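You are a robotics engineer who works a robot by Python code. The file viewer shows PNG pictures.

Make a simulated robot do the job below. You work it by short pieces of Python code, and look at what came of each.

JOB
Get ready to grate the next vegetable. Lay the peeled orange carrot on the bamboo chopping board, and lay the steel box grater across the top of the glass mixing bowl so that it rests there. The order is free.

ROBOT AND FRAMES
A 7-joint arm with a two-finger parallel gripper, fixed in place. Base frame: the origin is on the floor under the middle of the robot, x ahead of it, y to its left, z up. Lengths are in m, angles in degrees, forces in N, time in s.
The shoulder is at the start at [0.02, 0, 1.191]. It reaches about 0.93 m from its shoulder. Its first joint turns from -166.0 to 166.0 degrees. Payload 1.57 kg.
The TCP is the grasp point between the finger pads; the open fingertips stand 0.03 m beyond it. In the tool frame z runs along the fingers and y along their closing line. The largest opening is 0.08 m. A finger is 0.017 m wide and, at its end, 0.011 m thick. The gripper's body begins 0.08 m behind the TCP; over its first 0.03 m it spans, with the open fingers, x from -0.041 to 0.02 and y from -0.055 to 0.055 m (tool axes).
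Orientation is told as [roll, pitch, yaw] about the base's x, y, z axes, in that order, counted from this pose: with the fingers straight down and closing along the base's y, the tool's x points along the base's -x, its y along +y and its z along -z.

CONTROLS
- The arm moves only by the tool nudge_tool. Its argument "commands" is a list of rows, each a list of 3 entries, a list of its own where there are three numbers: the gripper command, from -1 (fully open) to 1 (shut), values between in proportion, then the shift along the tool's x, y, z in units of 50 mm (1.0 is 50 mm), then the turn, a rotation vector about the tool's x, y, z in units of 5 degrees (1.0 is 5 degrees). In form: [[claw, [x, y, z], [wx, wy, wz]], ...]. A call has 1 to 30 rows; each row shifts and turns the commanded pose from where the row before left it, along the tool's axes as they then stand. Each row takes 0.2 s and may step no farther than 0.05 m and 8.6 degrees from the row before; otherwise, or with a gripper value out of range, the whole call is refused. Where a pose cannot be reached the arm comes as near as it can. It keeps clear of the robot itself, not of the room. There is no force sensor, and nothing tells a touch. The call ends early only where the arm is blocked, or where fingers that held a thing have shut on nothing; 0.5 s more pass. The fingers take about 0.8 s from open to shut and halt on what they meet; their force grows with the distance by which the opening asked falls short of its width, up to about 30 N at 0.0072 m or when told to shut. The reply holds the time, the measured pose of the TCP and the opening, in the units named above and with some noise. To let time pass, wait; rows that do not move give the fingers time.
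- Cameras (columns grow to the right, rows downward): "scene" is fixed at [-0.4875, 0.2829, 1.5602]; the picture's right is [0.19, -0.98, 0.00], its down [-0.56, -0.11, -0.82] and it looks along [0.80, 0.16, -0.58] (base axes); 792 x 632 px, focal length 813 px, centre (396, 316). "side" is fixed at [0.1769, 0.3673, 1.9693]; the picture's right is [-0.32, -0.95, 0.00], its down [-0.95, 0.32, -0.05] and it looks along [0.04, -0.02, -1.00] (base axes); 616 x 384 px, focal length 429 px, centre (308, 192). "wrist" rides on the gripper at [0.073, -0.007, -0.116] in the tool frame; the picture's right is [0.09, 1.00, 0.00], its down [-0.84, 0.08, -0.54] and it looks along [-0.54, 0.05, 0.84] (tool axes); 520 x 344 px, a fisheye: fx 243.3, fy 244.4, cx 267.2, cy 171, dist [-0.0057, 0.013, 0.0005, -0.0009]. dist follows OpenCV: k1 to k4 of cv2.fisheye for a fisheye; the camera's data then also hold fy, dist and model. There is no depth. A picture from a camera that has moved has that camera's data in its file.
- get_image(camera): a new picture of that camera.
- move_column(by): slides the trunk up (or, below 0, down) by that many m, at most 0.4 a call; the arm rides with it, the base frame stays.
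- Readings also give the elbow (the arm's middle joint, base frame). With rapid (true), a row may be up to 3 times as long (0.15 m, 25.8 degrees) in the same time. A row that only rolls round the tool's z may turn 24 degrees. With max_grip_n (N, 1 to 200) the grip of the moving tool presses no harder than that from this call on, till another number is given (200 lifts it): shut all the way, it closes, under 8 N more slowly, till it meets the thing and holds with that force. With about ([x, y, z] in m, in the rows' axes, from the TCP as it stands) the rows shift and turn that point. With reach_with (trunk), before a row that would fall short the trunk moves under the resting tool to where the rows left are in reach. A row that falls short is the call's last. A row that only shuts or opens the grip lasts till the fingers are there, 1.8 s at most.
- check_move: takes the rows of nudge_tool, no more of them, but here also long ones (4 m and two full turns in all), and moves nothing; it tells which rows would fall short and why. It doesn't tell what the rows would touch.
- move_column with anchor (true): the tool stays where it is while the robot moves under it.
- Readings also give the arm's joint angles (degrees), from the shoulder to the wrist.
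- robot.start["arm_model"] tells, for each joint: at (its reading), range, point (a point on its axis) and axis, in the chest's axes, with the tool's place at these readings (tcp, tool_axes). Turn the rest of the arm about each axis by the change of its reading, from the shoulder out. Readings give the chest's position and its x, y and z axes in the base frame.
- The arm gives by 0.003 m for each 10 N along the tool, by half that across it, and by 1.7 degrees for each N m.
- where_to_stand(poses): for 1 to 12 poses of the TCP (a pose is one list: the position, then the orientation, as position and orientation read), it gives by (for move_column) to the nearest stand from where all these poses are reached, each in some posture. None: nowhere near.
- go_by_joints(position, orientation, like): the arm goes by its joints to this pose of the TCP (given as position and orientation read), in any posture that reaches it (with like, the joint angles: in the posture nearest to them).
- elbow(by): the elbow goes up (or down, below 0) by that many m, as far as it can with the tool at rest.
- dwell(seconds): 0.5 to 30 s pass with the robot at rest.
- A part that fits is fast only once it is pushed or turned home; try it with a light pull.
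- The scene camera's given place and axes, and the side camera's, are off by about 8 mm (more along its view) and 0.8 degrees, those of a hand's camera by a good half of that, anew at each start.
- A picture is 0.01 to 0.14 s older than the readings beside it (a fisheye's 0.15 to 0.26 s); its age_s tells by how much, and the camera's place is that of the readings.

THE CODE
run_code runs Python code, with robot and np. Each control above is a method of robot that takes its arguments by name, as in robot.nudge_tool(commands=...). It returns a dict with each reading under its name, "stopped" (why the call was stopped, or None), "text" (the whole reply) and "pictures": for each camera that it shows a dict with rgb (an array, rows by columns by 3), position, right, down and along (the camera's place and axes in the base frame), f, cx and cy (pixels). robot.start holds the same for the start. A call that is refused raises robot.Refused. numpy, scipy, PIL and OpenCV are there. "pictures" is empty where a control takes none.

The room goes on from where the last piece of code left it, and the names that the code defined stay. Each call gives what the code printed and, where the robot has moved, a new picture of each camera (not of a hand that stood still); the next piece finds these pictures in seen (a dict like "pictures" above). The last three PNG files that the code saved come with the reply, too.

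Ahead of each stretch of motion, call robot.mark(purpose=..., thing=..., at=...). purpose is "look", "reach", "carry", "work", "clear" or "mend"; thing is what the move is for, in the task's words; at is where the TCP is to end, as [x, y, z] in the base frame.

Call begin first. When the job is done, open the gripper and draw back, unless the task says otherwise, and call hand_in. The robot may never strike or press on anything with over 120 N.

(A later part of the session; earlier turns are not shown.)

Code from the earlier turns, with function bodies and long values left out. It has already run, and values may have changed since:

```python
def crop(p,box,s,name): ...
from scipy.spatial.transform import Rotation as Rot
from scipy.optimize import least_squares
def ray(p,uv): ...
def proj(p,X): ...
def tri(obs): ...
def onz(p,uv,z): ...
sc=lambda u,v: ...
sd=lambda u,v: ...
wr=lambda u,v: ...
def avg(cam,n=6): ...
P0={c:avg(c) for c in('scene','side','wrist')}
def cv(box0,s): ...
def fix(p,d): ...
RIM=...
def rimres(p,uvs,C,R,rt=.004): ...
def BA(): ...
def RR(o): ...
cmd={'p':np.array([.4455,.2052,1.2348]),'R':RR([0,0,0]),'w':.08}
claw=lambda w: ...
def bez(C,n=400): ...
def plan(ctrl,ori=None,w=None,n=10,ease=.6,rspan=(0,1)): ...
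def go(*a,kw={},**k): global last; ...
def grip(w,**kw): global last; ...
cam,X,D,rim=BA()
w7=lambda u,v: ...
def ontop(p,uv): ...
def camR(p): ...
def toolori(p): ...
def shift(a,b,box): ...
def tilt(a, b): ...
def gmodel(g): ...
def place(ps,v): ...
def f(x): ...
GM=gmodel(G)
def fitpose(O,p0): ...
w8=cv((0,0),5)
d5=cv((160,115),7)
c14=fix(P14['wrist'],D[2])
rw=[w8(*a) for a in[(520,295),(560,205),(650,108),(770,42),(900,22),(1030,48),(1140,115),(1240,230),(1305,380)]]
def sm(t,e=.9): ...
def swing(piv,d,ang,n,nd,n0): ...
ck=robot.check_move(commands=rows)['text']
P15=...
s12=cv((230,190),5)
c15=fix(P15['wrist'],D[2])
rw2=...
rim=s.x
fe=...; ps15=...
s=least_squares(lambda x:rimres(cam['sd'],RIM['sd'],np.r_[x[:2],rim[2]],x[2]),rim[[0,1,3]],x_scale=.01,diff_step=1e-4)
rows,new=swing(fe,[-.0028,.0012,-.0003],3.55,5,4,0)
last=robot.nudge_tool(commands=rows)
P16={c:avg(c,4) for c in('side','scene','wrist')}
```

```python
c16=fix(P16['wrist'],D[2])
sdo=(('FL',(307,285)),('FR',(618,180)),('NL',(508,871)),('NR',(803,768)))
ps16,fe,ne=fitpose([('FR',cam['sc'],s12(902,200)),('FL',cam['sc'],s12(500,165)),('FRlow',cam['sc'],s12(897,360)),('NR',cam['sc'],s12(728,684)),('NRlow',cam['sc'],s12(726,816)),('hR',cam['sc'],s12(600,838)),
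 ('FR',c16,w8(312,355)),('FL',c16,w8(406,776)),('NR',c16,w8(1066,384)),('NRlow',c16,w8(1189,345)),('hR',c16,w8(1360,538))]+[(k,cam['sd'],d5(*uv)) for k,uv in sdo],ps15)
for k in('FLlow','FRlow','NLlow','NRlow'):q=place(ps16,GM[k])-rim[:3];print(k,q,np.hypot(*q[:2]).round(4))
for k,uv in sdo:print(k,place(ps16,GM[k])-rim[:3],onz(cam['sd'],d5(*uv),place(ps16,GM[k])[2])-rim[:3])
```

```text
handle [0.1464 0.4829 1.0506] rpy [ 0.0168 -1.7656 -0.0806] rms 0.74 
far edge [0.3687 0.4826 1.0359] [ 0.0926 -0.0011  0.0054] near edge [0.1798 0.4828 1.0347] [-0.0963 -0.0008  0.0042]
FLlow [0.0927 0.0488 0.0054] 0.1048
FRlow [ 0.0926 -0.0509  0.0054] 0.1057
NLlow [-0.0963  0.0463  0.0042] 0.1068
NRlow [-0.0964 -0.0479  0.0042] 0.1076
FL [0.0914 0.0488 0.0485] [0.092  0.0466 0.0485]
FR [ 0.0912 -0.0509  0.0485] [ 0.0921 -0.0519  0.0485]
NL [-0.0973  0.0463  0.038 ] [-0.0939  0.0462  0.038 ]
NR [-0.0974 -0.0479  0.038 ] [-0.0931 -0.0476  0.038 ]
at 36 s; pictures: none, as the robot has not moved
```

```python
zt=cmd['R'].apply([0,0,1]);end=cmd['p']-.08*zt+np.array([-.015,-.03,.07])
robot.mark(purpose='clear',thing='steel box grater',at=end.round(4).tolist())
grip(.0295)
if last['width']>.026:
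    rows,new=plan([cmd['p']-.06*zt,cmd['p']-.11*zt,end],n=9,ease=.85)
    for i,r in enumerate(rows): r[0]=claw(.0295 if i<4 else .08)
    last=robot.nudge_tool(commands=rows);cmd.update(new);cmd['w']=.08;print(last['text'])
P17={c:avg(c,4) for c in('side','scene','wrist')}
crop(P17['scene'],(210,190,490,510),4,'a.png');crop(P17['wrist'],(0,0,400,250),4,'b.png');crop(P17['side'],(160,115,310,285),7,'c.png')
```

```text
36.4 [0.139, 0.4857, 1.067] [-21.4, 0.0, 89.9] 0.0289 None
t: 38.6
position: [0.0946, 0.4555, 1.212]
orientation: [-21.5, 0.1, 90.2]
width: 0.0799
joint angles: [-65.5, 17.9, 31.3, 98.1, -32.3, 72.0, 17.3]
elbow: [0.0594, 0.1329, 1.5215]
joints allow a turn about the tool's z of: [30.0, -210.0]
trunk travel left (down, up): [-0.371, 0.109]
chest position: [0.0017, 0.0002, 1.1899]
chest axes: [[1.0, 0.0, 0.0], [0.0, 1.0, 0.0001], [0.0, -0.0001, 1.0]]
at 39 s; pictures: scene, wrist, side, a.png, b.png, c.png
```

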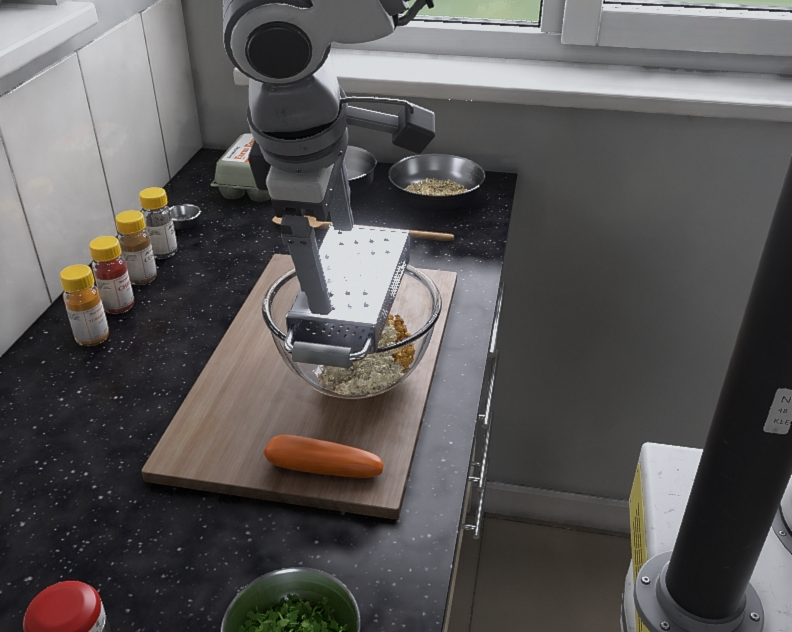

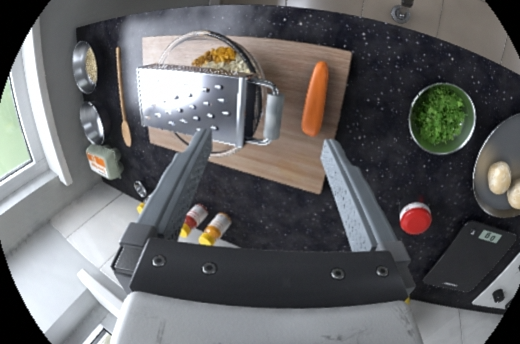

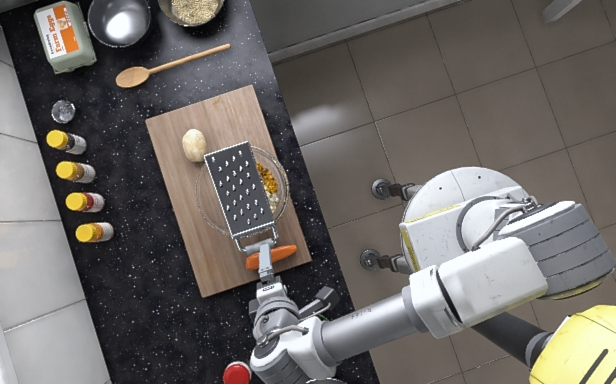

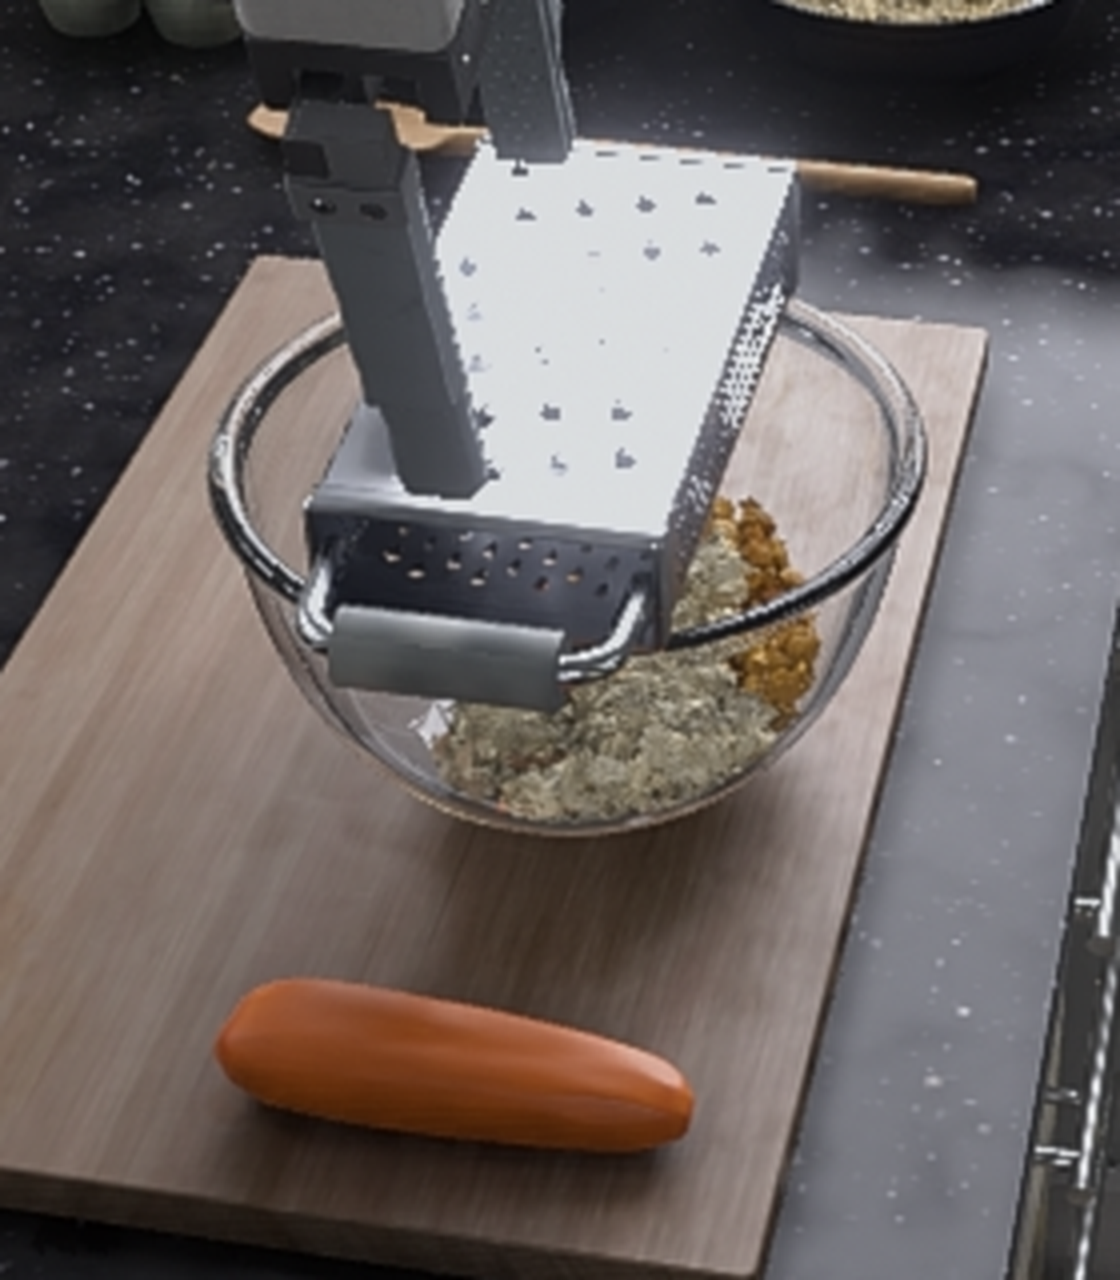

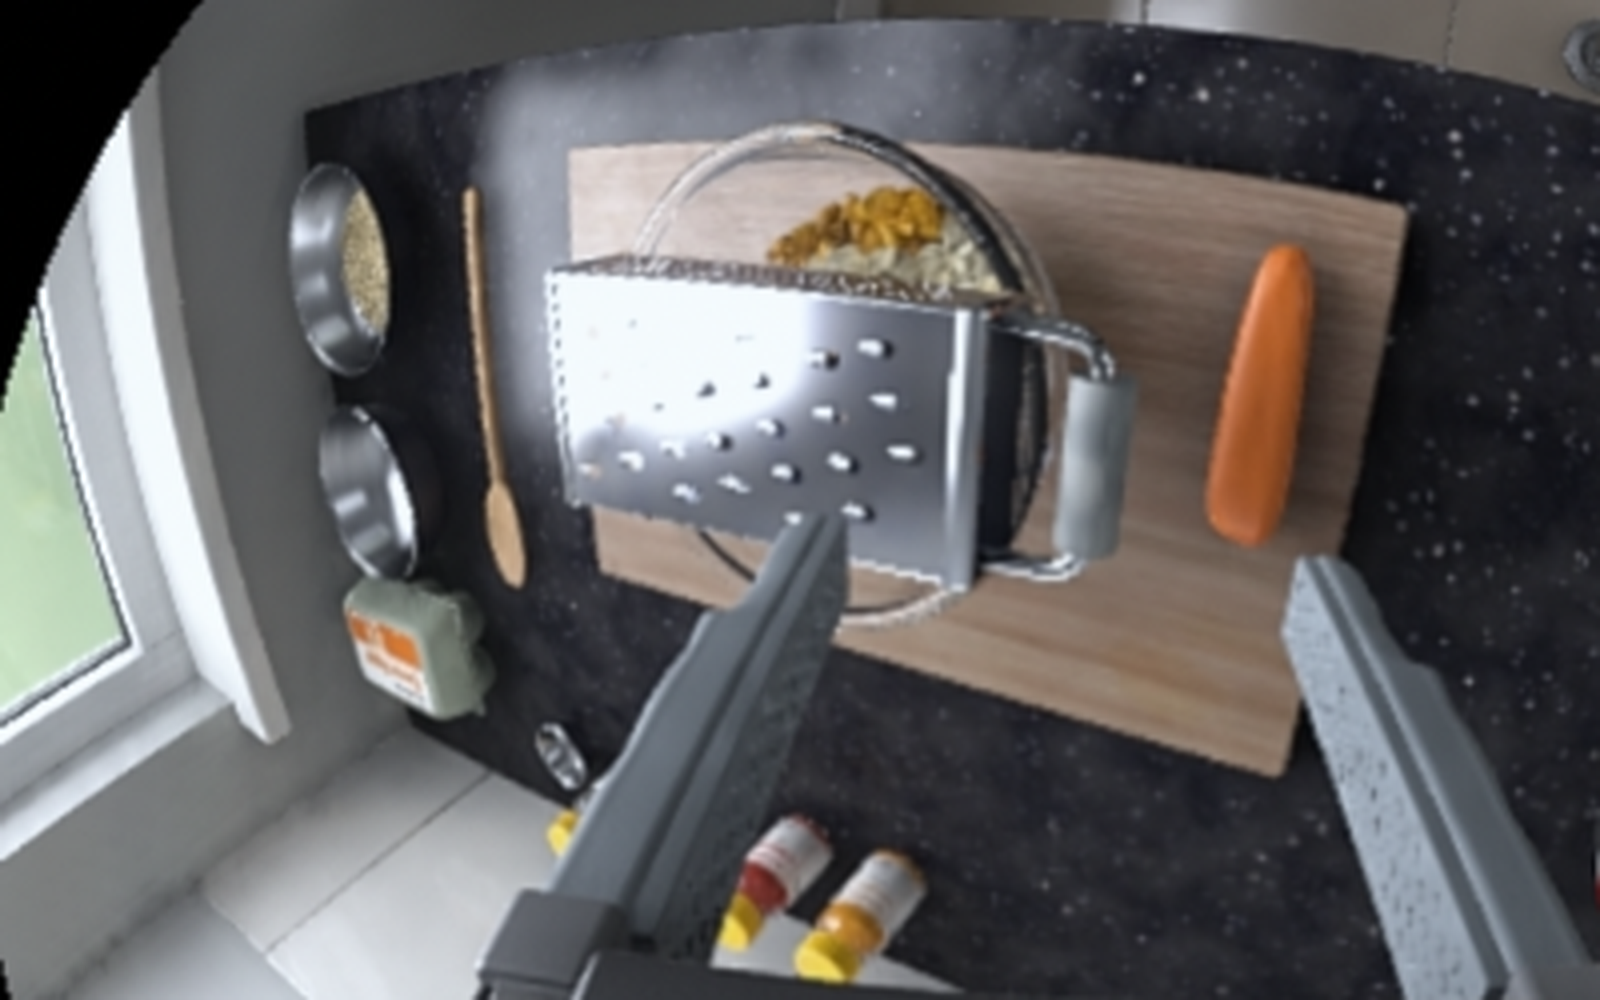

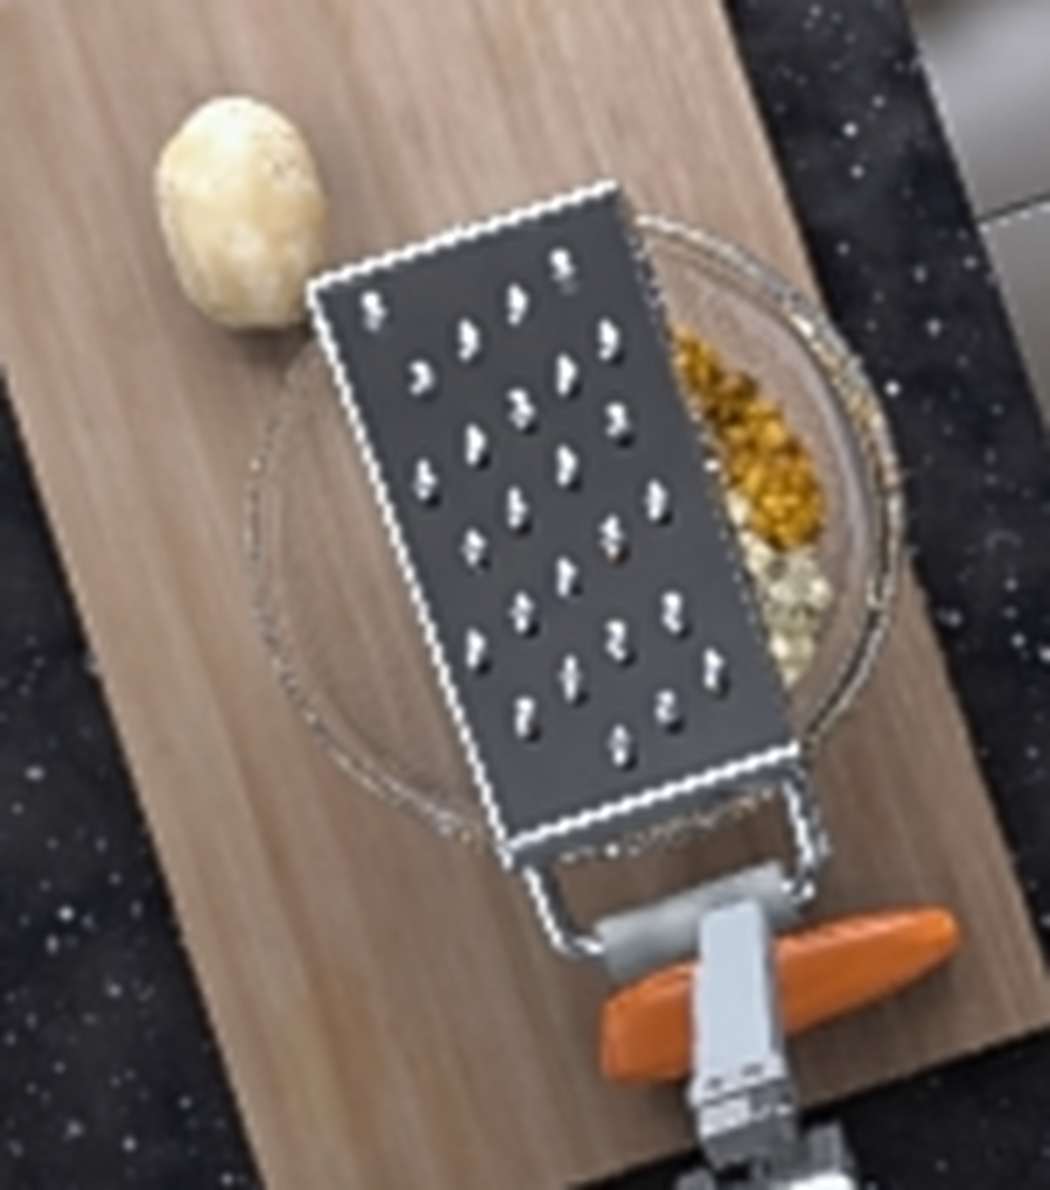

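Request:
hand_in()

```text
Handed in.
```

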